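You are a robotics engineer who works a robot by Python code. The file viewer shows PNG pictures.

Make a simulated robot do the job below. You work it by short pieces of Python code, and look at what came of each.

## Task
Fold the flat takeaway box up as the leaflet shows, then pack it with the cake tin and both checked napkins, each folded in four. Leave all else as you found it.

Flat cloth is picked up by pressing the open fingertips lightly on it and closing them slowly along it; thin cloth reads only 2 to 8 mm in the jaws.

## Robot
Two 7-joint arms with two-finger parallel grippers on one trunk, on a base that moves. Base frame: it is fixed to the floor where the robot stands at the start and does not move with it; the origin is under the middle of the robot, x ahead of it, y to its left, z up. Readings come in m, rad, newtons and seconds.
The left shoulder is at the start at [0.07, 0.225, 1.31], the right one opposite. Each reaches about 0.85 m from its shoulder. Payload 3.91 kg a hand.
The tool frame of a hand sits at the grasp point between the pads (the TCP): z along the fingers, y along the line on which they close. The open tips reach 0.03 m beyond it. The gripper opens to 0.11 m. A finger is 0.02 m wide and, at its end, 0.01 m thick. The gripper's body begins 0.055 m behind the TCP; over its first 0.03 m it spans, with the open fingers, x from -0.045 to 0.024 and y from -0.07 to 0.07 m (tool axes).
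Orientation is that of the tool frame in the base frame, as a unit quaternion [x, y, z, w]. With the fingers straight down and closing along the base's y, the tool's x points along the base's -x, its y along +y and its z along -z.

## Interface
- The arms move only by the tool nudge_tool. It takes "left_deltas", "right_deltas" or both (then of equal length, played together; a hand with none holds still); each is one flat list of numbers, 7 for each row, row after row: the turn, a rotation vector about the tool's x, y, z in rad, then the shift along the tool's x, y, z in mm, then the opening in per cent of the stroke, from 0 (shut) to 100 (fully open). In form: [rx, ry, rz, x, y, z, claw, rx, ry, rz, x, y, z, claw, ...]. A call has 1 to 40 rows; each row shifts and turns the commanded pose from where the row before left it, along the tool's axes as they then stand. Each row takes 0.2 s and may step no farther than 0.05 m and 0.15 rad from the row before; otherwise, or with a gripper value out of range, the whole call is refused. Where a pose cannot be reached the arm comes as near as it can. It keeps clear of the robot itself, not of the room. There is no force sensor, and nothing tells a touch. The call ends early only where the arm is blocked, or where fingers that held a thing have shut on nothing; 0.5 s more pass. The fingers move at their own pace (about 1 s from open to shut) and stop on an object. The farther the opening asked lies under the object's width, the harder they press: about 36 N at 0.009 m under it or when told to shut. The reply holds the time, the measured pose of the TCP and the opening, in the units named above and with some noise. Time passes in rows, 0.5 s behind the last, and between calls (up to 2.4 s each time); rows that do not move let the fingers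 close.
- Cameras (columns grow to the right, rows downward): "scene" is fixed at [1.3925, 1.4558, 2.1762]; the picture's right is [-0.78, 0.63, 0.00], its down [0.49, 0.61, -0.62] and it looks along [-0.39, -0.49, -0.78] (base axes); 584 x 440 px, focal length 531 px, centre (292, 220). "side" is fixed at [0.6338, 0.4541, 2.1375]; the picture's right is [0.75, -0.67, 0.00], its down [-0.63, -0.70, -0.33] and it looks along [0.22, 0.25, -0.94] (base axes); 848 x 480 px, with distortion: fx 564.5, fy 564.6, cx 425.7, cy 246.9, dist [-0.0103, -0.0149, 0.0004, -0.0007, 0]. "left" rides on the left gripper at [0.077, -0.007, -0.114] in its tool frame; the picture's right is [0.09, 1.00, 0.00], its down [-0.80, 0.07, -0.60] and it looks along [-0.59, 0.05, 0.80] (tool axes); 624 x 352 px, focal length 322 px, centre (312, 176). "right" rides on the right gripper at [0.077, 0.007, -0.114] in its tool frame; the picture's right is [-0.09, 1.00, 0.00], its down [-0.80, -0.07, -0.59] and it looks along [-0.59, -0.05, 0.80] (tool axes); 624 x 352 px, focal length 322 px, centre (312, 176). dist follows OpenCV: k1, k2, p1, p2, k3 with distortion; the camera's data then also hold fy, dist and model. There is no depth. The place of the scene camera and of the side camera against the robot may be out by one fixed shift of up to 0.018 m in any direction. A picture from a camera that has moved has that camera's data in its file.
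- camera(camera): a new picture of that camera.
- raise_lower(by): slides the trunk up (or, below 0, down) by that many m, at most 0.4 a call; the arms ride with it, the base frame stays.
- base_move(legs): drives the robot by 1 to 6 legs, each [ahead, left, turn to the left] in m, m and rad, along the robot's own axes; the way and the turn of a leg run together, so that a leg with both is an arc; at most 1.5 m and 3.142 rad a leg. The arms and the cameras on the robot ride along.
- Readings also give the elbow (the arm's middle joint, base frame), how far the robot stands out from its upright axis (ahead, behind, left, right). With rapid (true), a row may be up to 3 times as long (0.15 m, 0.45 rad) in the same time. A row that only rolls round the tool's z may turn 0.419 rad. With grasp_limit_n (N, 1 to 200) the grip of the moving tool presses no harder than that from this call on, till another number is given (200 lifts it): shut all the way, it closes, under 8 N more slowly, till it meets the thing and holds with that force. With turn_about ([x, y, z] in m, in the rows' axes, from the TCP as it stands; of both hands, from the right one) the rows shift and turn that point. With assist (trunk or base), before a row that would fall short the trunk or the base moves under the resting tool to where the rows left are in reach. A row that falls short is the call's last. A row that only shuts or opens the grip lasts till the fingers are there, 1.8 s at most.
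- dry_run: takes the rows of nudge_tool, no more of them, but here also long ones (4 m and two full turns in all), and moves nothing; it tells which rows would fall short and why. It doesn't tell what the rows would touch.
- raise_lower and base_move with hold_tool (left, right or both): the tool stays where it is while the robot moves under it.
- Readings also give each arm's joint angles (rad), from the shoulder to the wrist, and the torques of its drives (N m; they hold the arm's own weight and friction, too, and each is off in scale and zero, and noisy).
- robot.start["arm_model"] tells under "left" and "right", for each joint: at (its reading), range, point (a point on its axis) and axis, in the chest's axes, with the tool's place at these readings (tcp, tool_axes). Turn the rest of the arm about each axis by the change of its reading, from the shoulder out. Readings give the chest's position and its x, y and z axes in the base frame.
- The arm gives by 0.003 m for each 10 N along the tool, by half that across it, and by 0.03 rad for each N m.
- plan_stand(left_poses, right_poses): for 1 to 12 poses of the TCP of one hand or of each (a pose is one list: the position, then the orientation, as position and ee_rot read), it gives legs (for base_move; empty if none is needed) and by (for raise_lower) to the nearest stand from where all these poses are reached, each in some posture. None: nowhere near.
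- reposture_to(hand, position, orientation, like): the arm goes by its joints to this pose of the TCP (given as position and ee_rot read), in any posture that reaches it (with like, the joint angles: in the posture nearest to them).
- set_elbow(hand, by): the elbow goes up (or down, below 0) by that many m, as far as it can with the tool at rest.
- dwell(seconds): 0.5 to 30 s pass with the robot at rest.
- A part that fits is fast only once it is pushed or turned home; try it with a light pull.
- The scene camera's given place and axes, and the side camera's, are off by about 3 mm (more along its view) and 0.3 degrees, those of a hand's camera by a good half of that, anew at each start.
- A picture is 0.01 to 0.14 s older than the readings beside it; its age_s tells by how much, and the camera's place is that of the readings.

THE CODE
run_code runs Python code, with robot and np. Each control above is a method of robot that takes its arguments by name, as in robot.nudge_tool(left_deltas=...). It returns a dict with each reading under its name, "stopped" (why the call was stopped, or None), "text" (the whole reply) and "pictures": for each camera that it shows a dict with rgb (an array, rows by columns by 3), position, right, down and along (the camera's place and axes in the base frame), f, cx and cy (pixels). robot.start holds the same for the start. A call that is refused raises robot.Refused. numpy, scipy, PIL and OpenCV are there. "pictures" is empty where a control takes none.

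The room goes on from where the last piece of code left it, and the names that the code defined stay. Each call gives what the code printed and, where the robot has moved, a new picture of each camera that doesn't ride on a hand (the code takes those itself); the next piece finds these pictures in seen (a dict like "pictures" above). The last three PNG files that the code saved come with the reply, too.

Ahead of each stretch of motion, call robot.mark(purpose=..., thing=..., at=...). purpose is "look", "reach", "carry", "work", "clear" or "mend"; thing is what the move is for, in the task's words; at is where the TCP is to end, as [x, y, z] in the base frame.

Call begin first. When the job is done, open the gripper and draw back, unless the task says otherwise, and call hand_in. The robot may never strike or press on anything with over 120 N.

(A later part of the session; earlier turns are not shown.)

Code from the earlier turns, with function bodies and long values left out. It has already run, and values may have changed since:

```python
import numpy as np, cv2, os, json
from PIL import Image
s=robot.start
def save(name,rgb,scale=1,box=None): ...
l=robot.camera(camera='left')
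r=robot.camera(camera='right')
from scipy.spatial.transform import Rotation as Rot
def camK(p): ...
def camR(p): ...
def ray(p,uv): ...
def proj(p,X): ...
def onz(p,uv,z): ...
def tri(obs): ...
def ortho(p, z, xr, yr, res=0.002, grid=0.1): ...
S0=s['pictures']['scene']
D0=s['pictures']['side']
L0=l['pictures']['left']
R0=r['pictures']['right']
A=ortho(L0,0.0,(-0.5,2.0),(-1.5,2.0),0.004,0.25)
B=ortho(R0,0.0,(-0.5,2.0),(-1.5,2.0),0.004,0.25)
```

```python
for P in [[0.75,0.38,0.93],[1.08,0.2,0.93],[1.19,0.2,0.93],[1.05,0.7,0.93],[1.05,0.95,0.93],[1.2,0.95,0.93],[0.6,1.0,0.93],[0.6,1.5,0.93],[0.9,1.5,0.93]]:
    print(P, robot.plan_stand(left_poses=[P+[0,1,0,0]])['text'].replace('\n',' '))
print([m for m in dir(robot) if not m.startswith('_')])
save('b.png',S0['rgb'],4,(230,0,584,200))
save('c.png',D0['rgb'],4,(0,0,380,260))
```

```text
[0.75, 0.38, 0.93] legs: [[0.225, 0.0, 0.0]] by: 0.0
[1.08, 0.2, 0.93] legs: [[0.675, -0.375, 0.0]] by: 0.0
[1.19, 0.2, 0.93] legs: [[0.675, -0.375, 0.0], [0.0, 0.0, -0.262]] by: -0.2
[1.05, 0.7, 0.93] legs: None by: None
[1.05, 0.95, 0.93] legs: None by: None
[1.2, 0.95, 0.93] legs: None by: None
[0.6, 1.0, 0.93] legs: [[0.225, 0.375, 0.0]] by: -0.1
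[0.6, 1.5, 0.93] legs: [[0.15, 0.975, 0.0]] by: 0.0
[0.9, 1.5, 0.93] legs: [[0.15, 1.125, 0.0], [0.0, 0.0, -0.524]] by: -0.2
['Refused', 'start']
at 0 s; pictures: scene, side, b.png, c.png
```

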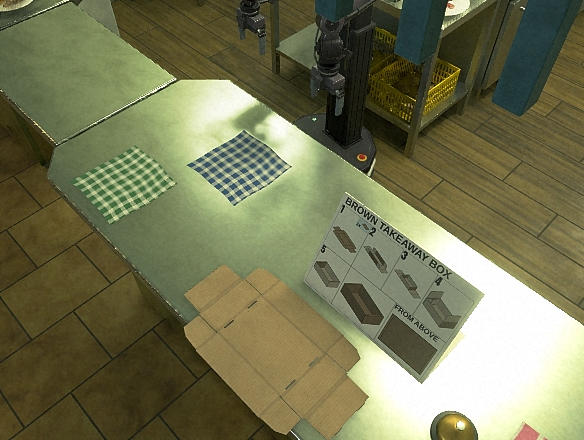

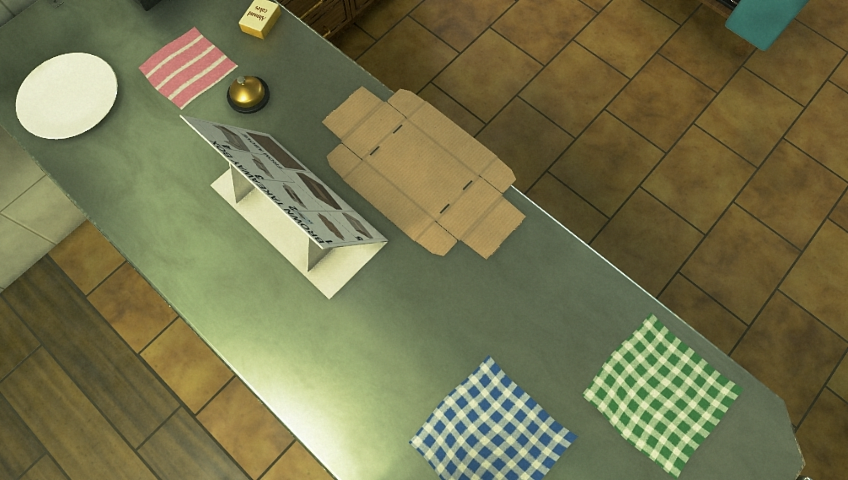

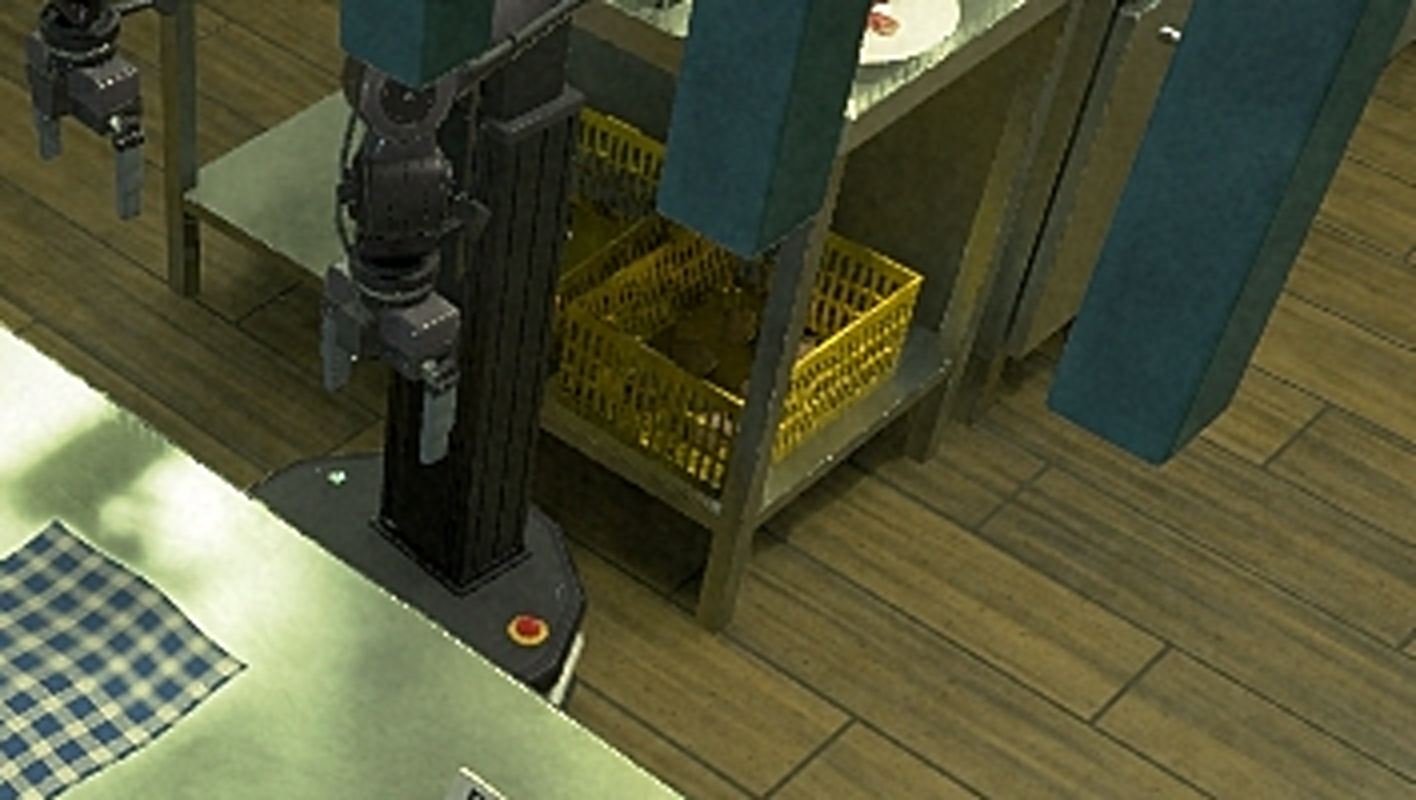

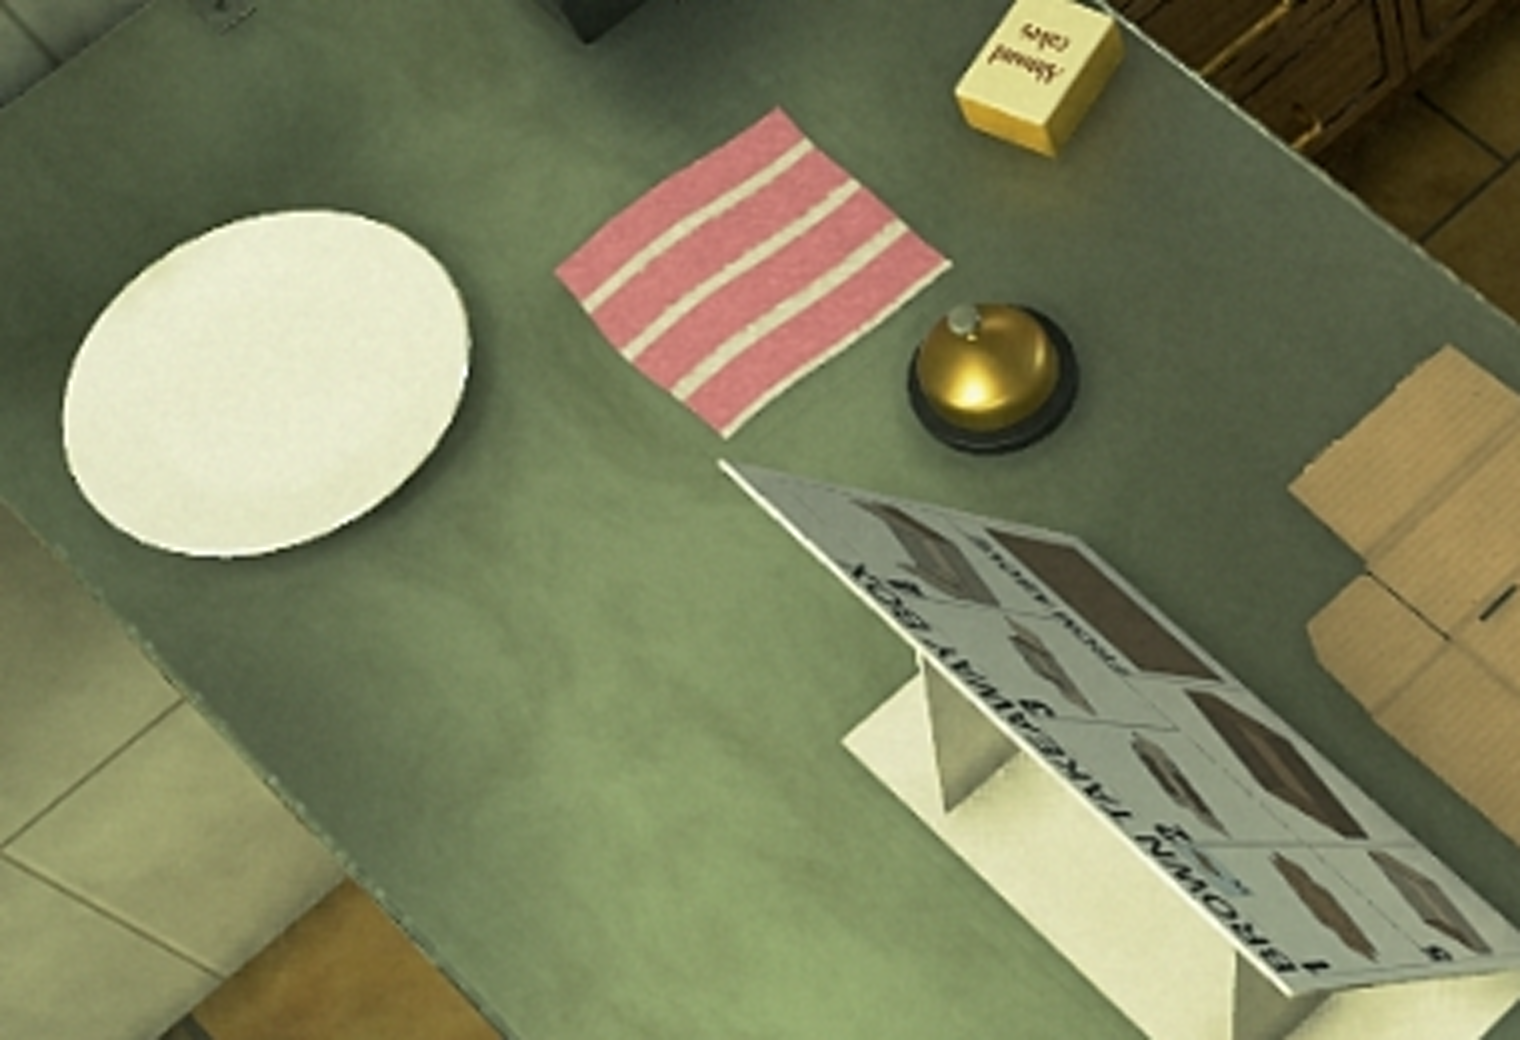

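```python
for uv in [(333,18),(416,58),(518,108)]:
    print(uv,[np.round(onz(S0,[uv],z)[0],2).tolist() for z in (1.3,1.4,1.5,1.6,1.7,1.8)])
print([np.round(onz(D0,[(764,50)],z)[0],2).tolist() for z in (0.4,0.9,1.3,1.4,1.5,1.6,1.7,1.8)])
print('table legs',onz(S0,[(409,157),(277,74),(461,115)],0))
AM=s['arm_model']
def fk(hand,q,full=False):
    m=AM[hand]; T=np.eye(4); pts=[];axs=[]
    for i in range(7):
        a=np.array(m['axis'][i]);a=a/np.linalg.norm(a); p=np.array(m['point'][i])
        pts.append(T[:3,:3]@p+T[:3,3]); axs.append(T[:3,:3]@a)
        R=Rot.from_rotvec(a*(q[i]-m['at'][i])).as_matrix()
        Ti=np.eye(4);Ti[:3,:3]=R;Ti[:3,3]=p-R@p
        T=T@Ti
    R0_=np.array(m['tool_axes']).T; u,_,vt=np.linalg.svd(R0_); R0_=u@vt
    P=T[:3,:3]@np.array(m['tcp'])+T[:3,3]; R=T[:3,:3]@R0_
    return (P,R,np.array(pts),np.array(axs)) if full else (P,R)
for h in('left','right'):
    P,R,pts,axs=fk(h,np.zeros(7),True); print(h,P.round(3),R.round(2).tolist());print(pts.round(3));print(axs.round(2))
d=robot.dry_run(right_deltas=[0,0,0.1,10,0,0,100])
print(d)
```

```text
(333, 18) [[0.37, 0.38, 1.3], [0.49, 0.5, 1.4], [0.6, 0.63, 1.5], [0.72, 0.75, 1.6], [0.84, 0.87, 1.7], [0.95, 0.99, 1.8]]
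(416, 58) [[0.33, 0.68, 1.3], [0.45, 0.77, 1.4], [0.57, 0.86, 1.5], [0.69, 0.94, 1.6], [0.81, 1.03, 1.7], [0.93, 1.12, 1.8]]
(518, 108) [[0.28, 0.99, 1.3], [0.41, 1.04, 1.4], [0.54, 1.09, 1.5], [0.66, 1.15, 1.6], [0.79, 1.2, 1.7], [0.92, 1.25, 1.8]]
[[2.52, 0.65, 0.4], [1.98, 0.59, 0.9], [1.54, 0.55, 1.3], [1.43, 0.54, 1.4], [1.33, 0.53, 1.5], [1.22, 0.51, 1.6], [1.11, 0.5, 1.7], [1.0, 0.49, 1.8]]
table legs [[-0.51138672  0.16627687  0.        ]
 [-0.39713066 -0.93323986  0.        ]
 [-1.03374175  0.1130571   0.        ]]
left [ 0.068  0.224 -0.849] [[-1.0, -0.0, 0.0], [-0.0, 1.0, 0.0], [-0.0, 0.0, -1.0]]
[[ 0.065  0.152  0.001]
 [ 0.065  0.222  0.001]
 [ 0.065  0.223 -0.089]
 [ 0.086  0.223 -0.299]
 [ 0.067  0.224 -0.584]
 [ 0.067  0.224 -0.659]
 [ 0.068  0.224 -0.714]]
[[ 0. -1. -0.]
 [ 1. -0.  0.]
 [-0. -0.  1.]
 [ 0. -1. -0.]
 [ 1.  0.  0.]
 [ 0. -1. -0.]
 [-0. -0.  1.]]
right [ 0.068 -0.226 -0.85 ] [[-1.0, 0.0, 0.0], [0.0, 1.0, 0.0], [-0.0, 0.0, -1.0]]
[[ 0.065 -0.158  0.   ]
 [ 0.065 -0.228 -0.   ]
 [ 0.065 -0.228 -0.09 ]
 [ 0.086 -0.227 -0.3  ]
 [ 0.067 -0.227 -0.585]
 [ 0.067 -0.226 -0.66 ]
 [ 0.068 -0.226 -0.715]]
[[ 0. -1. -0.]
 [-1. -0. -0.]
 [ 0.  0. -1.]
 [ 0. -1. -0.]
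 [-1.  0. -0.]
 [-0. -1. -0.]
 [ 0.  0. -1.]]
{'stopped': None, 'text': 'right hand would fall short: row 1 (row 1: joint 5, 7 at its end (1 is at the shoulder); short by 0.01 m and 0.105 rad; another posture of the arm reaches the last pose; with assist the robot looks for a place from which the rows are in reach)', 'right hand would fall short': 'row 1 (row 1: joint 5, 7 at its end (1 is at the shoulder); short by 0.01 m and 0.105 rad; another posture of the arm reaches the last pose; with assist the robot looks for a place from which the rows are in reach)', 'pictures': {}}
at 0 s; pictures: scene, side
```

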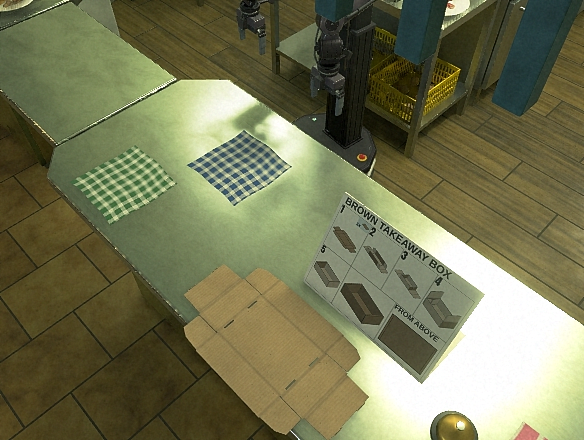

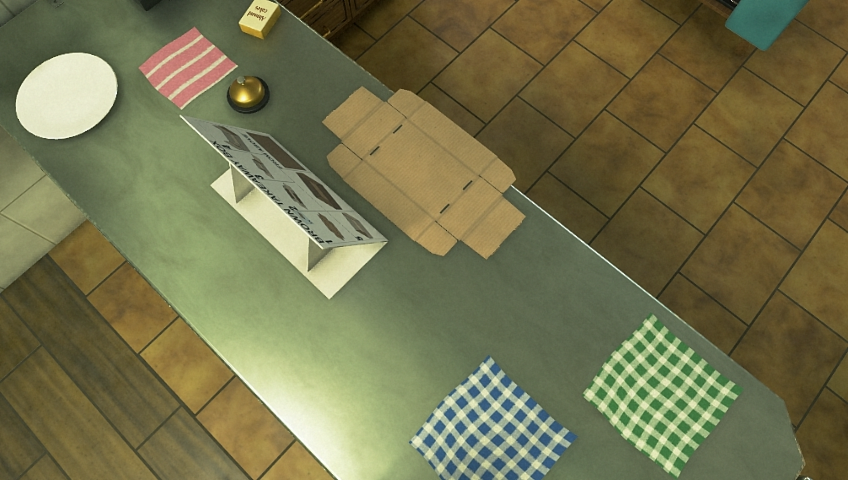

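```python
from scipy.spatial.transform import Slerp
from scipy.optimize import least_squares
ST={}; CMD={}; LOG=[]
def upd(r):
    for k in r:
        if k not in('pictures','text','stopped'): ST[k]=r[k]
    return r
upd(s)
def meas(h): return np.array(ST[h+'_position'],float), Rot.from_quat(ST[h+'_ee_rot']).as_matrix()
def sync(h=None):
    for k in ([h] if h else ['left','right']):
        p,R=meas(k); g=CMD[k][2] if k in CMD else 100.
        CMD[k]=(p,R,g)
sync()
def unit(v): v=np.array(v,float); return v/np.linalg.norm(v)
def RZY(z,y):
    z=unit(z); y=np.array(y,float); y=unit(y-z*(y@z)); return np.c_[np.cross(y,z),y,z]
def RZX(z,x):
    z=unit(z); x=np.array(x,float); x=unit(x-z*(x@z)); return np.c_[x,np.cross(z,x),z]
def quat(R): return Rot.from_matrix(R).as_quat().tolist()
def ang(A,B): return np.linalg.norm(Rot.from_matrix(A.T@B).as_rotvec())
def lerp(a,b,t):
    return (a[0]+(b[0]-a[0])*t, a[1]@Rot.from_rotvec(Rot.from_matrix(a[1].T@b[1]).as_rotvec()*t).as_matrix(), a[2]+(b[2]-a[2])*t)
def seg(a,b,n=None,v=0.04,w=0.12):
    if n is None: n=max(1,int(np.ceil(max(np.linalg.norm(b[0]-a[0])/v,ang(a[1],b[1])/w))))
    return [lerp(a,b,(i+1)/n) for i in range(n)]
def rows(start,poses):
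    out=[];a=start
    for b in poses:
        out+=list(Rot.from_matrix(a[1].T@b[1]).as_rotvec())+list(a[1].T@(b[0]-a[0])*1000)+[float(np.clip(b[2],0,100))]; a=b
    return [float(x) for x in out]
def chest():
    C=np.array(ST['chest axes']).T; u,_,vt=np.linalg.svd(C); return np.array(ST['chest position']),u@vt
def ik(h,p,R,q0,ch=None,wreg=0.003,marg=0.03):
    cp,cR=ch if ch is not None else chest()
    pc=cR.T@(p-cp);Rc=cR.T@R; rg=np.array(AM[h]['range']); lo=rg[:,0]+marg;hi=rg[:,1]-marg
    q0=np.clip(q0,lo+1e-4,hi-1e-4)
    def f(q):
        P,Q=fk(h,q); return np.r_[P-pc,0.2*Rot.from_matrix(Q@Rc.T).as_rotvec(),wreg*(q-q0)]
    o=least_squares(f,q0,bounds=(lo,hi),max_nfev=60)
    return o.x,np.linalg.norm(o.fun[:3]),np.linalg.norm(o.fun[3:6])/0.2
def brief(r=None):
    if r is not None and r.get('stopped'): print('STOPPED:',r['stopped'])
    for h in('left','right'):
        p,R=meas(h); print(h,p.round(4),'err',((p-CMD[h][0])*1000).round(1),'ang %.3f'%ang(R,CMD[h][1]),'gap',ST[h+'_finger_gap'],'q',ST[h+'_joint angles'],'tq',ST[h+'_joint torques'])
    print('t',ST['time_s'],'base',ST['robot x, y, heading'],'chest z',ST['chest position'][2],'out',ST['stands out'])
def dry(left=None,right=None):
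    kw={}
    n=max(len(left or []),len(right or []))
    for h,P in(('left',left),('right',right)):
        if P: kw[h+'_deltas']=rows(CMD[h],P+[P[-1]]*(n-len(P)))
    return robot.dry_run(**kw)['text']
def run(left=None,right=None,quiet=False,**opt):
    n=max(len(left or []),len(right or [])); PP={h:P+[P[-1]]*(n-len(P)) for h,P in(('left',left),('right',right)) if P}
    for i in range(0,n,40):
        kw={h+'_deltas':rows(CMD[h],P[i:i+40]) for h,P in PP.items()}
        r=upd(robot.nudge_tool(**kw,**opt)); LOG.append(r['text'])
        for h,P in PP.items(): CMD[h]=P[i:i+40][-1]
        if r['stopped']: print(r['text']); break
    if not quiet: brief(r)
    return r
def pic(c,name=None,scale=2,flip=True):
    p=robot.camera(camera=c)['pictures'][c]
    if name: save(name,p['rgb'][::-1,::-1] if (flip and c in('left','right')) else p['rgb'],scale)
    return p
def lookR(az,dn):
    az=np.radians(az);dn=np.radians(dn)
    z=np.array([np.cos(az)*np.cos(dn),np.sin(az)*np.cos(dn),-np.sin(dn)])
    x=np.array([-np.cos(az)*np.sin(dn),-np.sin(az)*np.sin(dn),-np.cos(dn)])
    return RZX(z,x)
for P,az in [((0.42,-0.30,1.15),-55),((0.45,-0.40,1.15),-55),((0.45,-0.35,1.2),-60)]:
    tgt=(np.array(P),lookR(az,40),100.)
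    print(P,dry(right=seg(CMD['right'],tgt)))
    rng=np.random.default_rng(0)
    for k in range(4):
        rg=np.array(AM['right']['range']); q,e1,e2=ik('right',tgt[0],tgt[1],rng.uniform(rg[:,0],rg[:,1])*0.6)
        print('  ',q.round(2),round(e1,4),round(e2,3))
```

```text
(0.42, -0.3, 1.15) right hand would fall short: row 1, 2, 3, 4, 5, 6, 7, 8, 9, 10, 11 (row 1: joint 5, 7 at its end (1 is at the shoulder); short by 0.029 m and 0.105 rad; another posture of the arm reaches the last pose; with assist the robot looks for a place from which the rows are in reach)
   [-0.07 -0.37 -0.33  2.43  1.44 -0.38 -0.99] 0.0254 0.262
   [ 1.69 -0.37  2.54  0.76 -1.44  1.48 -2.97] 0.1507 0.867
   [-0.07 -0.37 -0.33  2.43  1.44 -0.38 -0.99] 0.0255 0.261
   [ 0.09  0.86 -0.28  2.48 -0.01 -1.98  1.39] 0.0121 0.101
(0.45, -0.4, 1.15) right hand would fall short: row 1, 2, 3, 4, 5, 6, 7, 8, 9, 10, 11 (row 1: joint 5, 7 at its end (1 is at the shoulder); short by 0.034 m and 0.105 rad; another posture of the arm reaches the last pose; with assist the robot looks for a place from which the rows are in reach)
   [ 0.32 -0.37  0.14  2.26  1.44 -0.62 -1.23] 0.0166 0.15
   [ 2.61 -0.37  2.54  2.31  0.22 -0.19 -2.41] 0.0324 0.195
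   [ 0.32 -0.37  0.14  2.26  1.44 -0.62 -1.23] 0.0166 0.15
   [ 0.03  0.63  0.12  2.32 -0.23 -1.88  1.18] 0.0001 0.001
(0.45, -0.35, 1.2) right hand would fall short: row 1, 2, 3, 4, 5, 6, 7, 8, 9, 10, 11, 12 (row 1: joint 5, 7 at its end (1 is at the shoulder); short by 0.031 m and 0.105 rad; the last pose is in reach with the trunk moved by 0.1 m; with assist the robot looks for a place from which the rows are in reach)
   [ 0.25 -0.37 -0.09  2.31  1.44 -0.43 -1.11] 0.0318 0.313
   [ 1.89 -0.37  2.54  0.91 -1.35  1.44 -2.97] 0.1118 0.797
   [ 0.25 -0.37 -0.09  2.31  1.44 -0.44 -1.11] 0.0319 0.313
   [ 0.18  0.78 -0.1   2.38 -0.01 -1.98  1.19] 0.0157 0.134
at 0 s; pictures: scene, side
```

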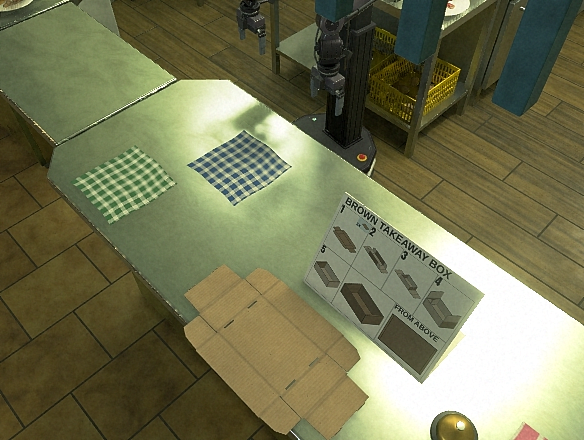

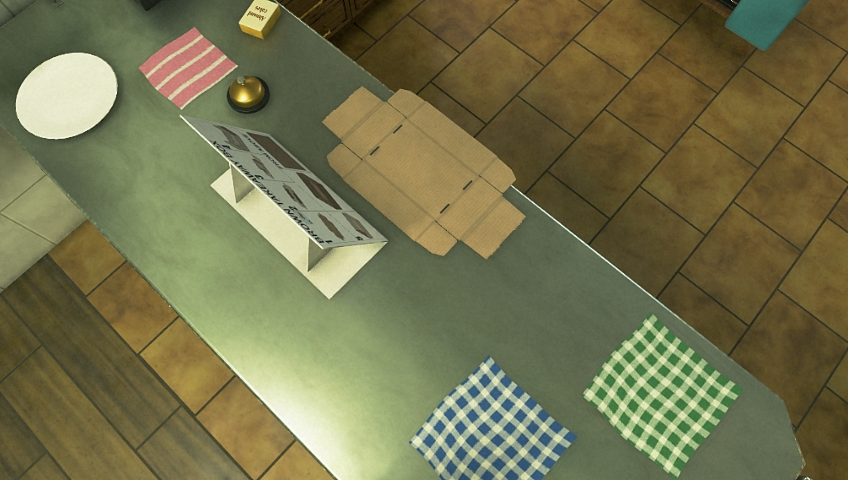

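```python
# fast FK/IK
_M={}
for h in AM:
    m=AM[h]; R0_=np.array(m['tool_axes']).T; u,_,vt=np.linalg.svd(R0_)
    ax=np.array(m['axis']);ax/=np.linalg.norm(ax,axis=1,keepdims=True)
    K=np.array([[[0,-a[2],a[1]],[a[2],0,-a[0]],[-a[1],a[0],0]] for a in ax])
    _M[h]=dict(ax=ax,pt=np.array(m['point']),at=np.array(m['at']),K=K,K2=K@K,R0=u@vt,tcp=np.array(m['tcp']),rg=np.array(m['range']))
def fkj(h,q):
    m=_M[h];d=q-m['at'];Rs=np.eye(3)+np.sin(d)[:,None,None]*m['K']+(1-np.cos(d))[:,None,None]*m['K2']
    R=np.eye(3);t=np.zeros(3);pts=np.empty((7,3));axs=np.empty((7,3))
    for i in range(7):
        p=m['pt'][i];pts[i]=R@p+t;axs[i]=R@m['ax'][i]
        t=t+R@(p-Rs[i]@p);R=R@Rs[i]
    P=R@m['tcp']+t
    J=np.r_[np.cross(axs,P-pts).T,axs.T]
    return P,R@m['R0'],J,pts
def logR(R):
    c=np.clip((np.trace(R)-1)/2,-1,1);a=np.arccos(c);v=np.array([R[2,1]-R[1,2],R[0,2]-R[2,0],R[1,0]-R[0,1]])
    if a<1e-6: return v/2
    if a>3.1: return Rot.from_matrix(R).as_rotvec()
    return v*a/(2*np.sin(a))
def ikf(h,p,R,q0,ch=None,it=40,center=0.0,marg=0.02):
    cp,cR=ch if ch is not None else chest()
    pc=cR.T@(p-cp);Rc=cR.T@R;rg=_M[h]['rg'];lo=rg[:,0]+marg;hi=rg[:,1]-marg;q=np.clip(np.array(q0,float),lo,hi)
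    W=np.array([1,1,1,.2,.2,.2]);mid=rg.mean(1);half=(rg[:,1]-rg[:,0])/2
    for k in range(it):
        P,Q,J,_=fkj(h,q);e=np.r_[pc-P,logR(Rc@Q.T)]*W;J=J*W[:,None]
        cen=center if k<it-6 else 0
        if np.linalg.norm(e)<2e-5 and cen==0: break
        g=-cen*((q-mid)/half)**5
        free=np.ones(7,bool)
        for _ in range(3):
            Jf=J*free;Ji=Jf.T@np.linalg.inv(Jf@Jf.T+(1e-5+0.02*e@e)*np.eye(6));dq=Ji@e+(np.eye(7)-Ji@Jf)@(g*free)
            bad=free&(((q<=lo+1e-9)&(dq<0))|((q>=hi-1e-9)&(dq>0)))
            if not bad.any():break
            free&=~bad
        n=np.abs(dq).max()
        if n>0.4:dq*=0.4/n
        q=np.clip(q+dq*free,lo,hi)
    P,Q,J,_=fkj(h,q)
    return q,np.linalg.norm(pc-P),np.linalg.norm(logR(Rc@Q.T))
def margin(h,q): rg=_M[h]['rg'];return np.minimum(q-rg[:,0],rg[:,1]-q).min()
def iks(h,p,R,ch=None,n=10,seed=0):
    rng=np.random.default_rng(seed);rg=_M[h]['rg'];out=[]
    for k in range(n):
        q0=rg.mean(1)+rng.uniform(-1,1,7)*(rg[:,1]-rg[:,0])*0.4
        q,e1,e2=ikf(h,np.array(p,float),R,q0,ch,it=50,center=0.3)
        if e1<1e-3 and e2<0.01 and all(np.abs(q-o[1]).max()>0.5 for o in out): out.append((round(margin(h,q),2),q.round(2)))
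    return sorted(out,key=lambda o:-o[0])
import time;t=time.time()
for P,az,dn in [((0.45,-0.5,1.08),-55,40),((0.5,-0.55,1.1),-55,40),((0.5,-0.5,1.1),-45,40)]:
    print(P,iks('right',P,lookR(az,dn)))
for P,az,dn in [((0.45,-0.6,1.2),-55,0),((0.5,-0.55,1.2),-55,0)]:
    print(P,iks('right',P,lookR(az,dn)@Rot.from_rotvec([0,0,np.pi]).as_matrix()))
print(time.time()-t)
```

```text
(0.45, -0.5, 1.08) [(np.float64(0.38), array([-0.22,  0.71,  0.15,  2.13,  0.61, -1.5 ,  0.51])), (np.float64(0.15), array([-0.51,  2.34, -0.04,  2.11, -0.9 , -0.58, -2.85])), (np.float64(0.12), array([ 0.39, -0.21,  0.46,  2.06,  1.35, -0.88, -1.19])), (np.float64(0.02), array([ 0.46,  1.45, -0.51,  2.04, -1.45, -0.99,  2.98])), (np.float64(0.02), array([ 2.14, -0.38,  2.42,  2.15,  0.08, -0.36, -2.13]))]
(0.5, -0.55, 1.1) [(np.float64(0.57), array([ 0.1 ,  0.58,  0.15,  1.88,  0.79, -1.44,  0.09])), (np.float64(0.21), array([ 0.94,  1.45, -0.94,  1.81, -1.26, -0.9 ,  2.71])), (np.float64(0.19), array([ 0.58, -0.08,  0.53,  1.81,  1.27, -0.91, -1.13])), (np.float64(0.12), array([-0.68,  1.82,  0.48,  1.84, -1.12, -0.72,  2.89])), (np.float64(0.02), array([ 1.92, -0.38,  2.09,  1.92,  0.35, -0.27, -2.07])), (np.float64(0.02), array([-0.54,  2.44, -0.12,  1.89, -0.71, -0.41, -2.98]))]
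(0.5, -0.5, 1.1) [(np.float64(0.46), array([-0.02,  0.47,  0.31,  2.05,  0.13, -1.42,  0.5 ])), (np.float64(0.29), array([ 1.04,  1.49, -1.07,  1.97, -1.17, -0.86,  2.64])), (np.float64(0.23), array([-0.58,  1.77,  0.42,  1.98, -1.06, -0.75,  2.77])), (np.float64(0.13), array([ 0.44, -0.06,  0.39,  1.94,  1.34, -1.08, -1.18])), (np.float64(0.02), array([ 2.11, -0.38,  2.29,  2.05,  0.29, -0.38, -2.29]))]
(0.45, -0.6, 1.2) [(np.float64(0.46), array([ 0.47,  1.79, -1.13,  2.05,  0.96, -1.22, -1.88])), (np.float64(0.43), array([-0.66,  1.17,  0.31,  2.04,  1.04, -0.99, -2.5 ])), (np.float64(0.43), array([ 0.07,  2.  , -0.79,  2.09,  0.56, -1.3 , -1.31])), (np.float64(0.18), array([ 0.31, -0.22,  0.8 ,  2.1 ,  0.22, -0.51,  2.65]))]
(0.5, -0.55, 1.2) [(np.float64(0.48), array([-0.35,  1.89, -0.26,  2.03,  0.57, -1.44, -1.46])), (np.float64(0.46), array([-0.25,  1.9 , -0.24,  2.05, -0.01, -1.44, -0.97])), (np.float64(0.27), array([ 0.25, -0.13,  0.48,  2.03,  0.56, -0.43,  2.62])), (np.float64(0.05), array([ 0.23,  1.28, -0.65,  1.93,  1.42, -1.13, -2.74]))]
0.3321566581726074
at 0 s; pictures: none, as the robot has not moved
```

```python
P=np.array([0.46,-0.52,1.12]);R=lookR(-55,40)
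print(iks('right',P,R))
q,e1,e2=ikf('right',P,R,[1.04,1.49,-1.07,1.97,-1.17,-0.86,2.64],center=0.3);print(q,e1,e2)
robot.mark(purpose='look',thing='the way round the counter to the takeaway box',at=P.tolist())
r=upd(robot.reposture_to(hand='right',position=P.tolist(),orientation=quat(R),like=q.tolist()))
sync('right');brief(r)
R1=pic('right','a.png',2.5)
```

```text
[(np.float64(0.39), array([-0.11,  0.6 ,  0.34,  2.12,  0.19, -1.56,  0.65])), (np.float64(0.1), array([ 0.68, -0.28,  0.64,  2.02,  1.36, -0.78, -1.47])), (np.float64(0.05), array([-0.36,  2.38, -0.12,  2.08, -0.86, -0.47, -2.95])), (np.float64(0.02), array([ 1.8 ,  1.51, -1.79,  2.01, -1.45, -0.85,  2.97])), (np.float64(0.02), array([ 2.19, -0.38,  2.29,  2.12,  0.21, -0.29, -2.22])), (np.float64(0.02), array([-0.98,  1.64,  0.98,  2.01, -1.43, -0.83,  2.98]))]
[ 1.80059977  1.50987343 -1.78876281  2.01097525 -1.44608    -0.84790371
  2.9726778 ] 8.550342191641958e-06 7.239384956839504e-05
left [0.4322 0.4371 1.0526] err [ 0.1 -1.4  0.4] ang 0.000 gap 0.11 q [-0.529, 2.1, 0.194, 1.803, -1.079, 0.351, 2.084] tq [8.41, 7.48, 5.68, -1.76, -0.11, -0.03, 0.09]
right [ 0.46   -0.5197  1.1193] err [0. 0. 0.] ang 0.000 gap 0.11 q [1.735, 1.524, -1.716, 2.026, -1.454, -0.85, 2.974] tq [11.26, -3.12, 9.42, 0.13, -0.04, -0.9, -0.1]
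t 3.8 base [-0.0012, 0.0018, 0.0] chest z 1.31 out [0.53, 0.26, 0.56, 0.59]
at 4 s; pictures: scene, side, a.png
```

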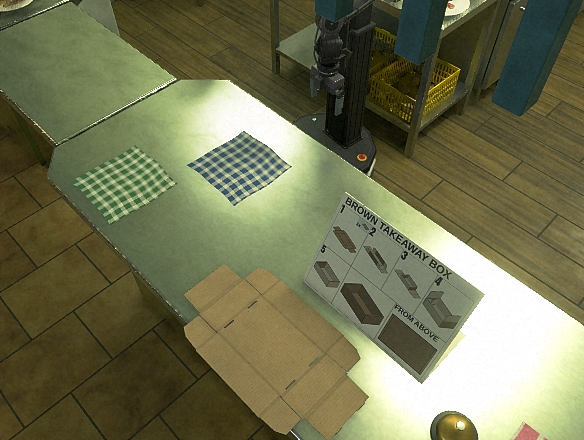

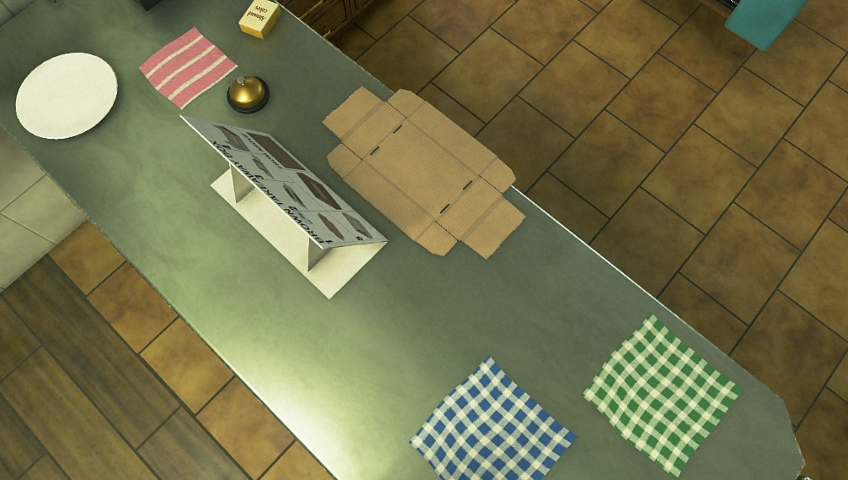

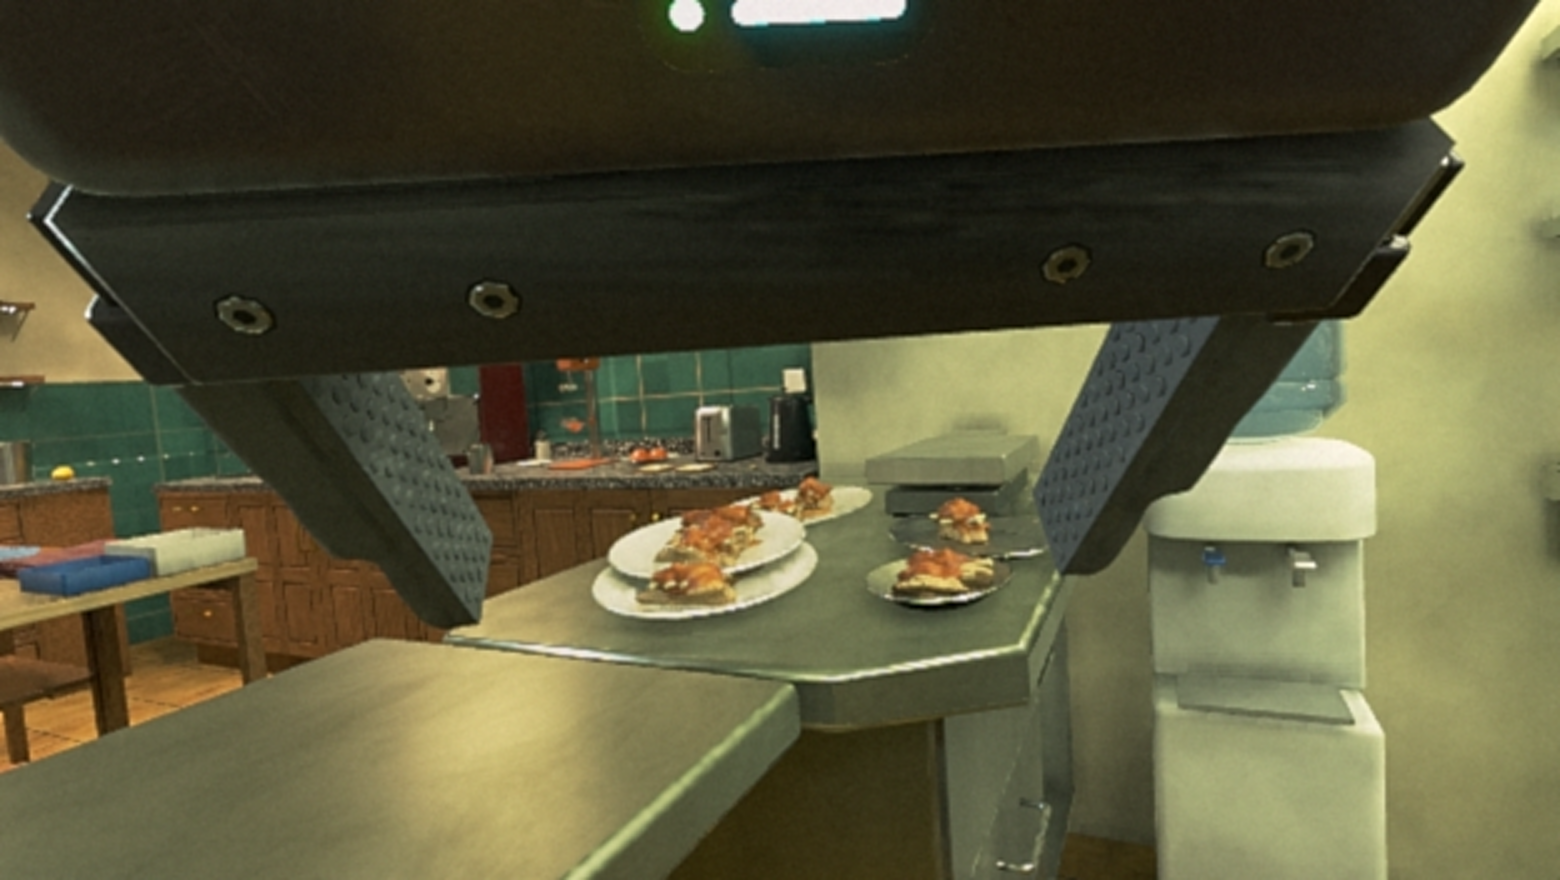

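```python
def avgpic(c,n=6):
    ps=[robot.camera(camera=c)['pictures'][c] for _ in range(n)]
    p=dict(ps[-1]); p['rgb']=np.mean([x['rgb'].astype(float) for x in ps],0).round().astype(np.uint8); return p
D1=avgpic('side');S1=avgpic('scene');R1=avgpic('right')
save('a.png',D1['rgb'],10,(748,400,848,480))
save('b.png',R1['rgb'][::-1,::-1],5,(130,220,440,352))
save('c.png',cv2.convertScaleAbs(S1['rgb'],alpha=1.4),7,(0,0,190,180))
print(robot.camera(camera='side')['text'])
```

```text
taken
at 4 s; pictures: a.png, b.png, c.png
```

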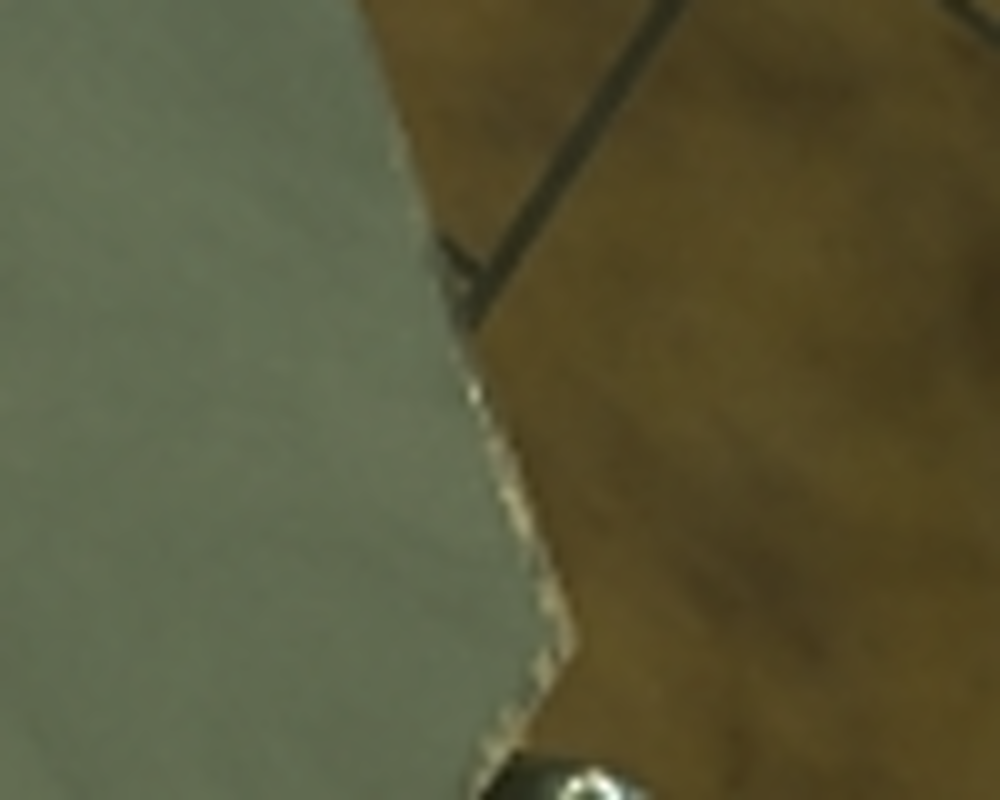

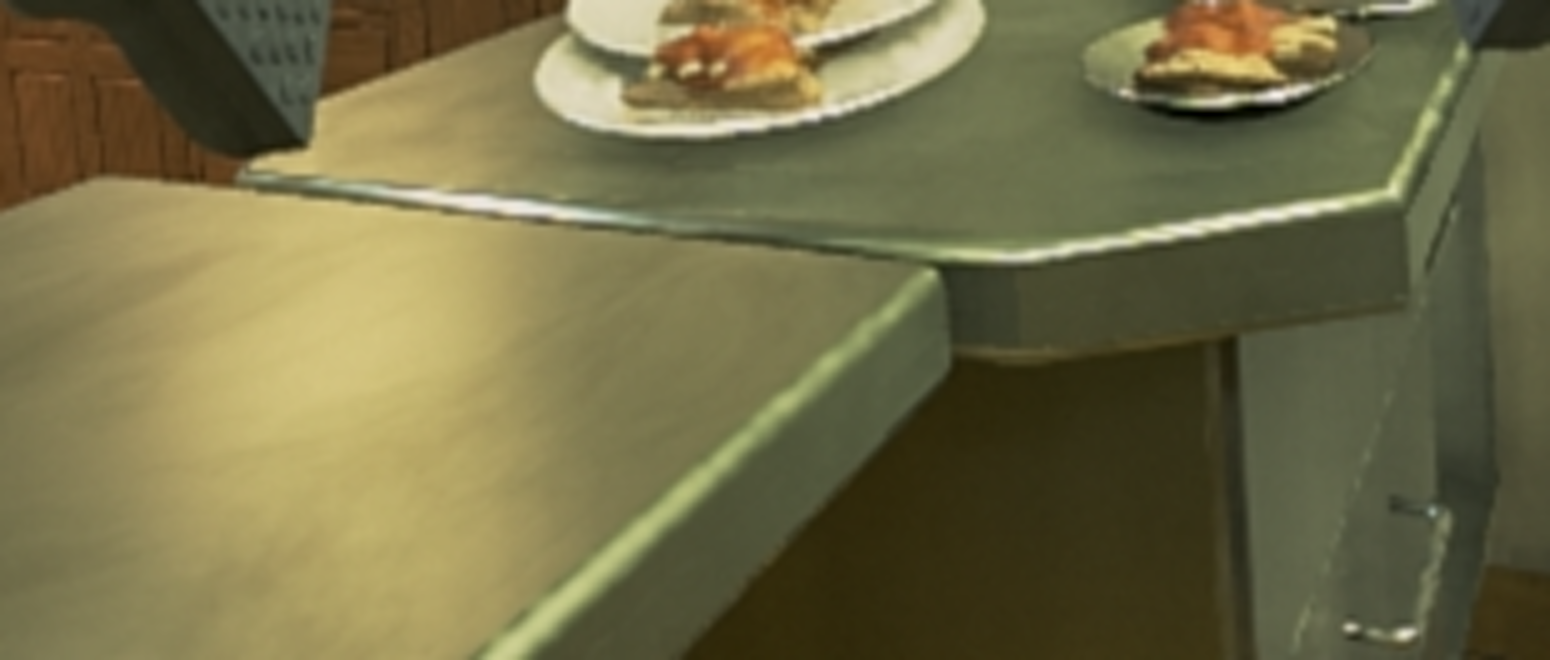

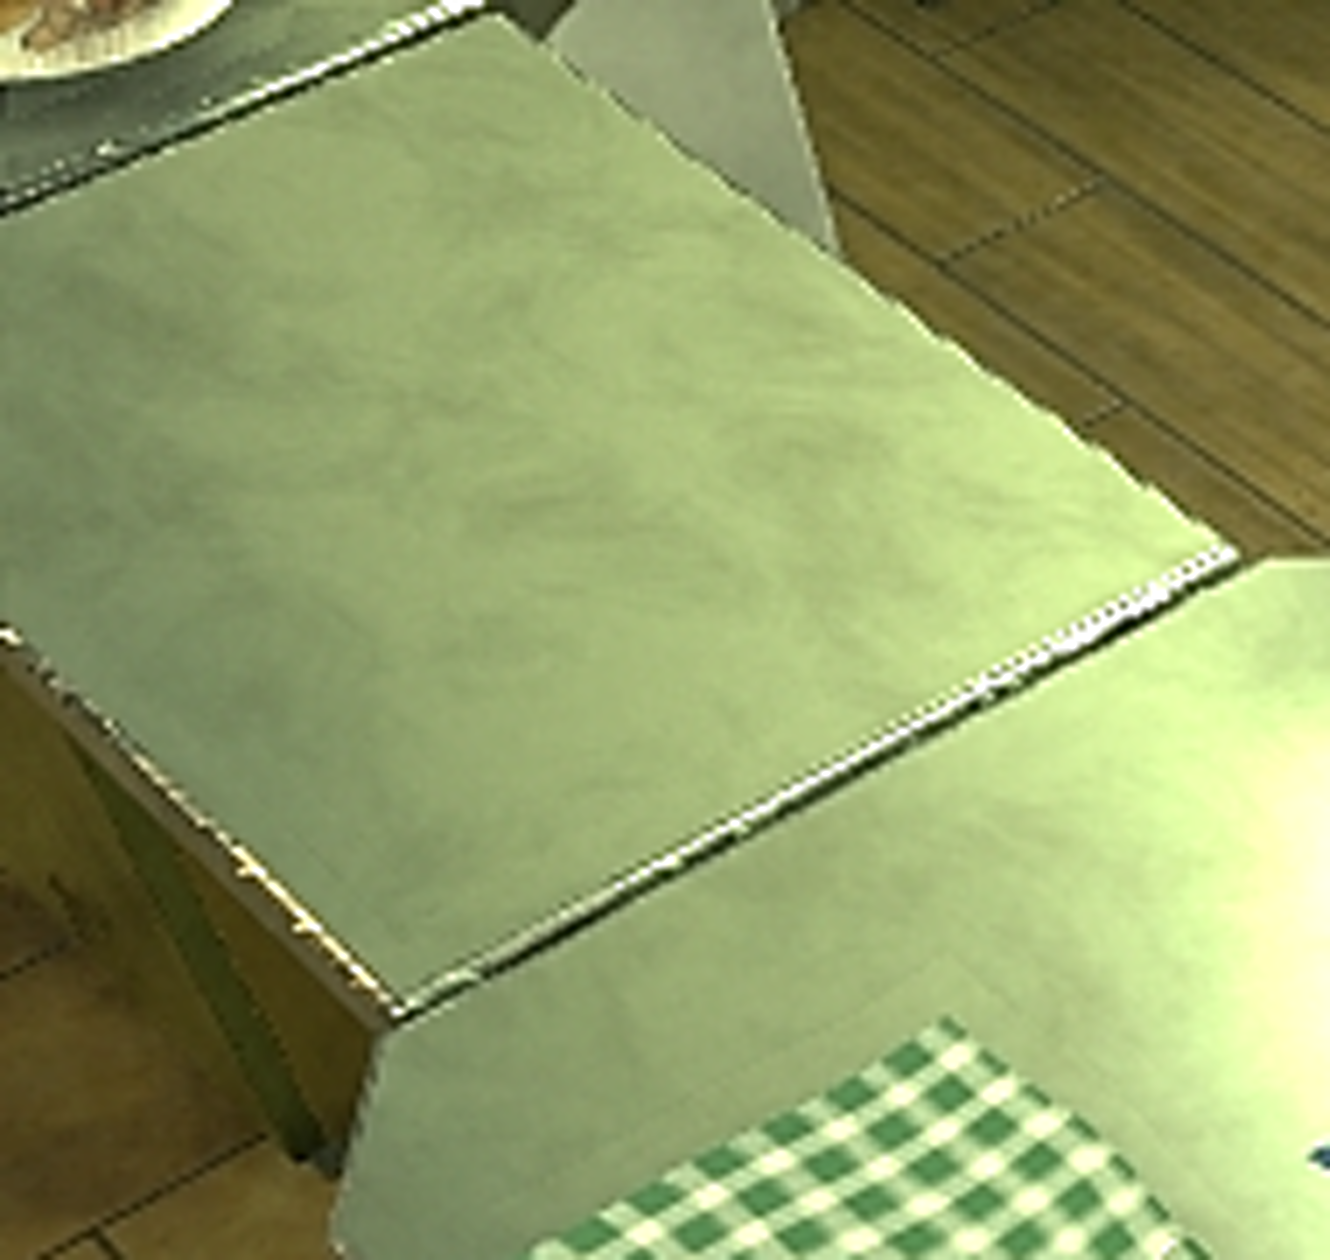

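```python
for P in [[1.3,-0.55,1.1],[1.45,-0.55,1.1],[1.6,-0.55,1.1],[1.8,-0.55,1.1],[0.0,-1.8,1.1],[-1.5,1.0,1.1]]:
    print(P, robot.plan_stand(left_poses=[P+[0,1,0,0]])['text'].replace('\n',' '))
for dn in (60,45,30):
    for P in [[1.03,1.56,0.94],[1.0,0.72,0.93]]:
        for h in ('left','right'):
            print(dn,P,h, robot.plan_stand(**{h+'_poses':[P+quat(lookR(5,dn))]})['text'].replace('\n',' '))
for z in (0.2,0.25,0.3): print(z,onz(S0,[(323,131),(344,147),(361,139),(361.5,158),(314,119),(376,150),(365,129),(313,115),(293,123)],z).round(2).tolist())
```

```text
[1.3, -0.55, 1.1] legs: [[0.675, -0.6, 0.0], [0.0, 0.0, -0.262]] by: 0.0
[1.45, -0.55, 1.1] legs: [[0.675, -0.675, 0.0], [0.0, 0.0, -0.524]] by: 0.0
[1.6, -0.55, 1.1] legs: None by: None
[1.8, -0.55, 1.1] legs: None by: None
[0.0, -1.8, 1.1] legs: [[-0.225, -1.2, 0.0], [0.0, 0.0, -1.571]] by: 0.0
[-1.5, 1.0, 1.1] legs: [[-1.125, 0.525, 0.0]] by: 0.0
60 [1.03, 1.56, 0.94] left legs: None by: None
60 [1.03, 1.56, 0.94] right legs: None by: None
60 [1.0, 0.72, 0.93] left legs: [[0.225, 0.375, 0.0], [0.0, 0.0, -0.524]] by: -0.2
60 [1.0, 0.72, 0.93] right legs: [[0.225, 0.375, 0.0], [0.0, 0.0, 1.571]] by: -0.2
45 [1.03, 1.56, 0.94] left legs: None by: None
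45 [1.03, 1.56, 0.94] right legs: None by: None
45 [1.0, 0.72, 0.93] left legs: [[0.225, 0.375, 0.0], [0.0, 0.0, -0.262]] by: -0.2
45 [1.0, 0.72, 0.93] right legs: [[0.15, 0.6, 0.0], [0.0, 0.0, 1.047]] by: -0.1
30 [1.03, 1.56, 0.94] left legs: [[0.15, 1.125, 0.0], [0.0, 0.0, -0.524]] by: -0.2
30 [1.03, 1.56, 0.94] right legs: [[0.15, 1.125, 0.0], [0.0, 0.0, 1.571]] by: -0.2
30 [1.0, 0.72, 0.93] left legs: [[0.225, 0.3, 0.0], [0.0, 0.0, -0.262]] by: -0.2
30 [1.0, 0.72, 0.93] right legs: [[0.15, 0.525, 0.0], [0.0, 0.0, 1.047]] by: -0.2
0.2 [[-0.12, -0.15, 0.2], [-0.12, 0.02, 0.2], [-0.23, 0.03, 0.2], [-0.14, 0.13, 0.2], [-0.14, -0.26, 0.2], [-0.24, 0.14, 0.2], [-0.31, -0.02, 0.2], [-0.16, -0.29, 0.2], [-0.03, -0.3, 0.2]]
0.25 [[-0.08, -0.11, 0.25], [-0.08, 0.05, 0.25], [-0.19, 0.06, 0.25], [-0.1, 0.17, 0.25], [-0.1, -0.21, 0.25], [-0.2, 0.17, 0.25], [-0.26, 0.02, 0.25], [-0.12, -0.24, 0.25], [0.01, -0.26, 0.25]]
0.3 [[-0.04, -0.07, 0.3], [-0.04, 0.09, 0.3], [-0.15, 0.1, 0.3], [-0.06, 0.2, 0.3], [-0.06, -0.17, 0.3], [-0.16, 0.21, 0.3], [-0.22, 0.06, 0.3], [-0.08, -0.2, 0.3], [0.04, -0.22, 0.3]]
at 4 s; pictures: scene, side
```

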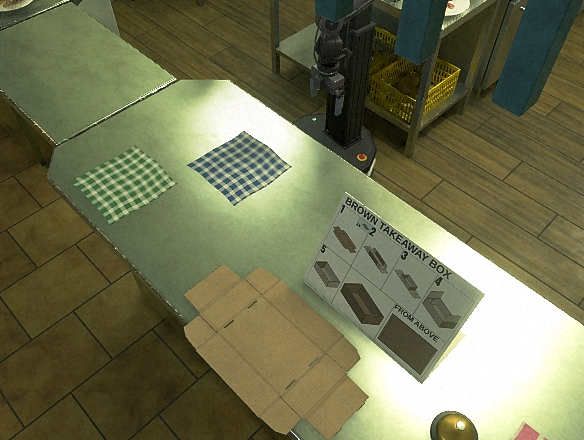

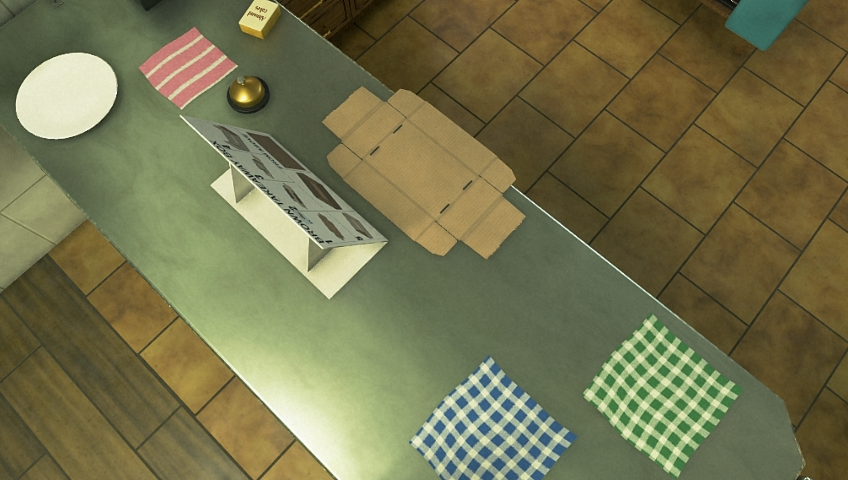

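```python
D1=avgpic('side',12);S1=avgpic('scene',12)
Image.fromarray(ortho(D1,0.9,(0.86,1.25),(0.62,1.27),0.0005,0.05)).save('a.png')
Image.fromarray(ortho(S1,0.9,(0.86,1.25),(0.62,1.27),0.0005,0.05)).save('b.png')
src=np.float32([(345.2,191.6),(484,294),(421.5,383.5),(303.5,281.5)]);dst=np.float32([(0,0),(1400,0),(1400,1000),(0,1000)])
Image.fromarray(cv2.convertScaleAbs(cv2.warpPerspective(S1['rgb'],cv2.getPerspectiveTransform(src,dst),(1400,1000),flags=cv2.INTER_LANCZOS4),alpha=1.6)).save('c.png')
```

```text
at 4 s; pictures: a.png, b.png, c.png
```

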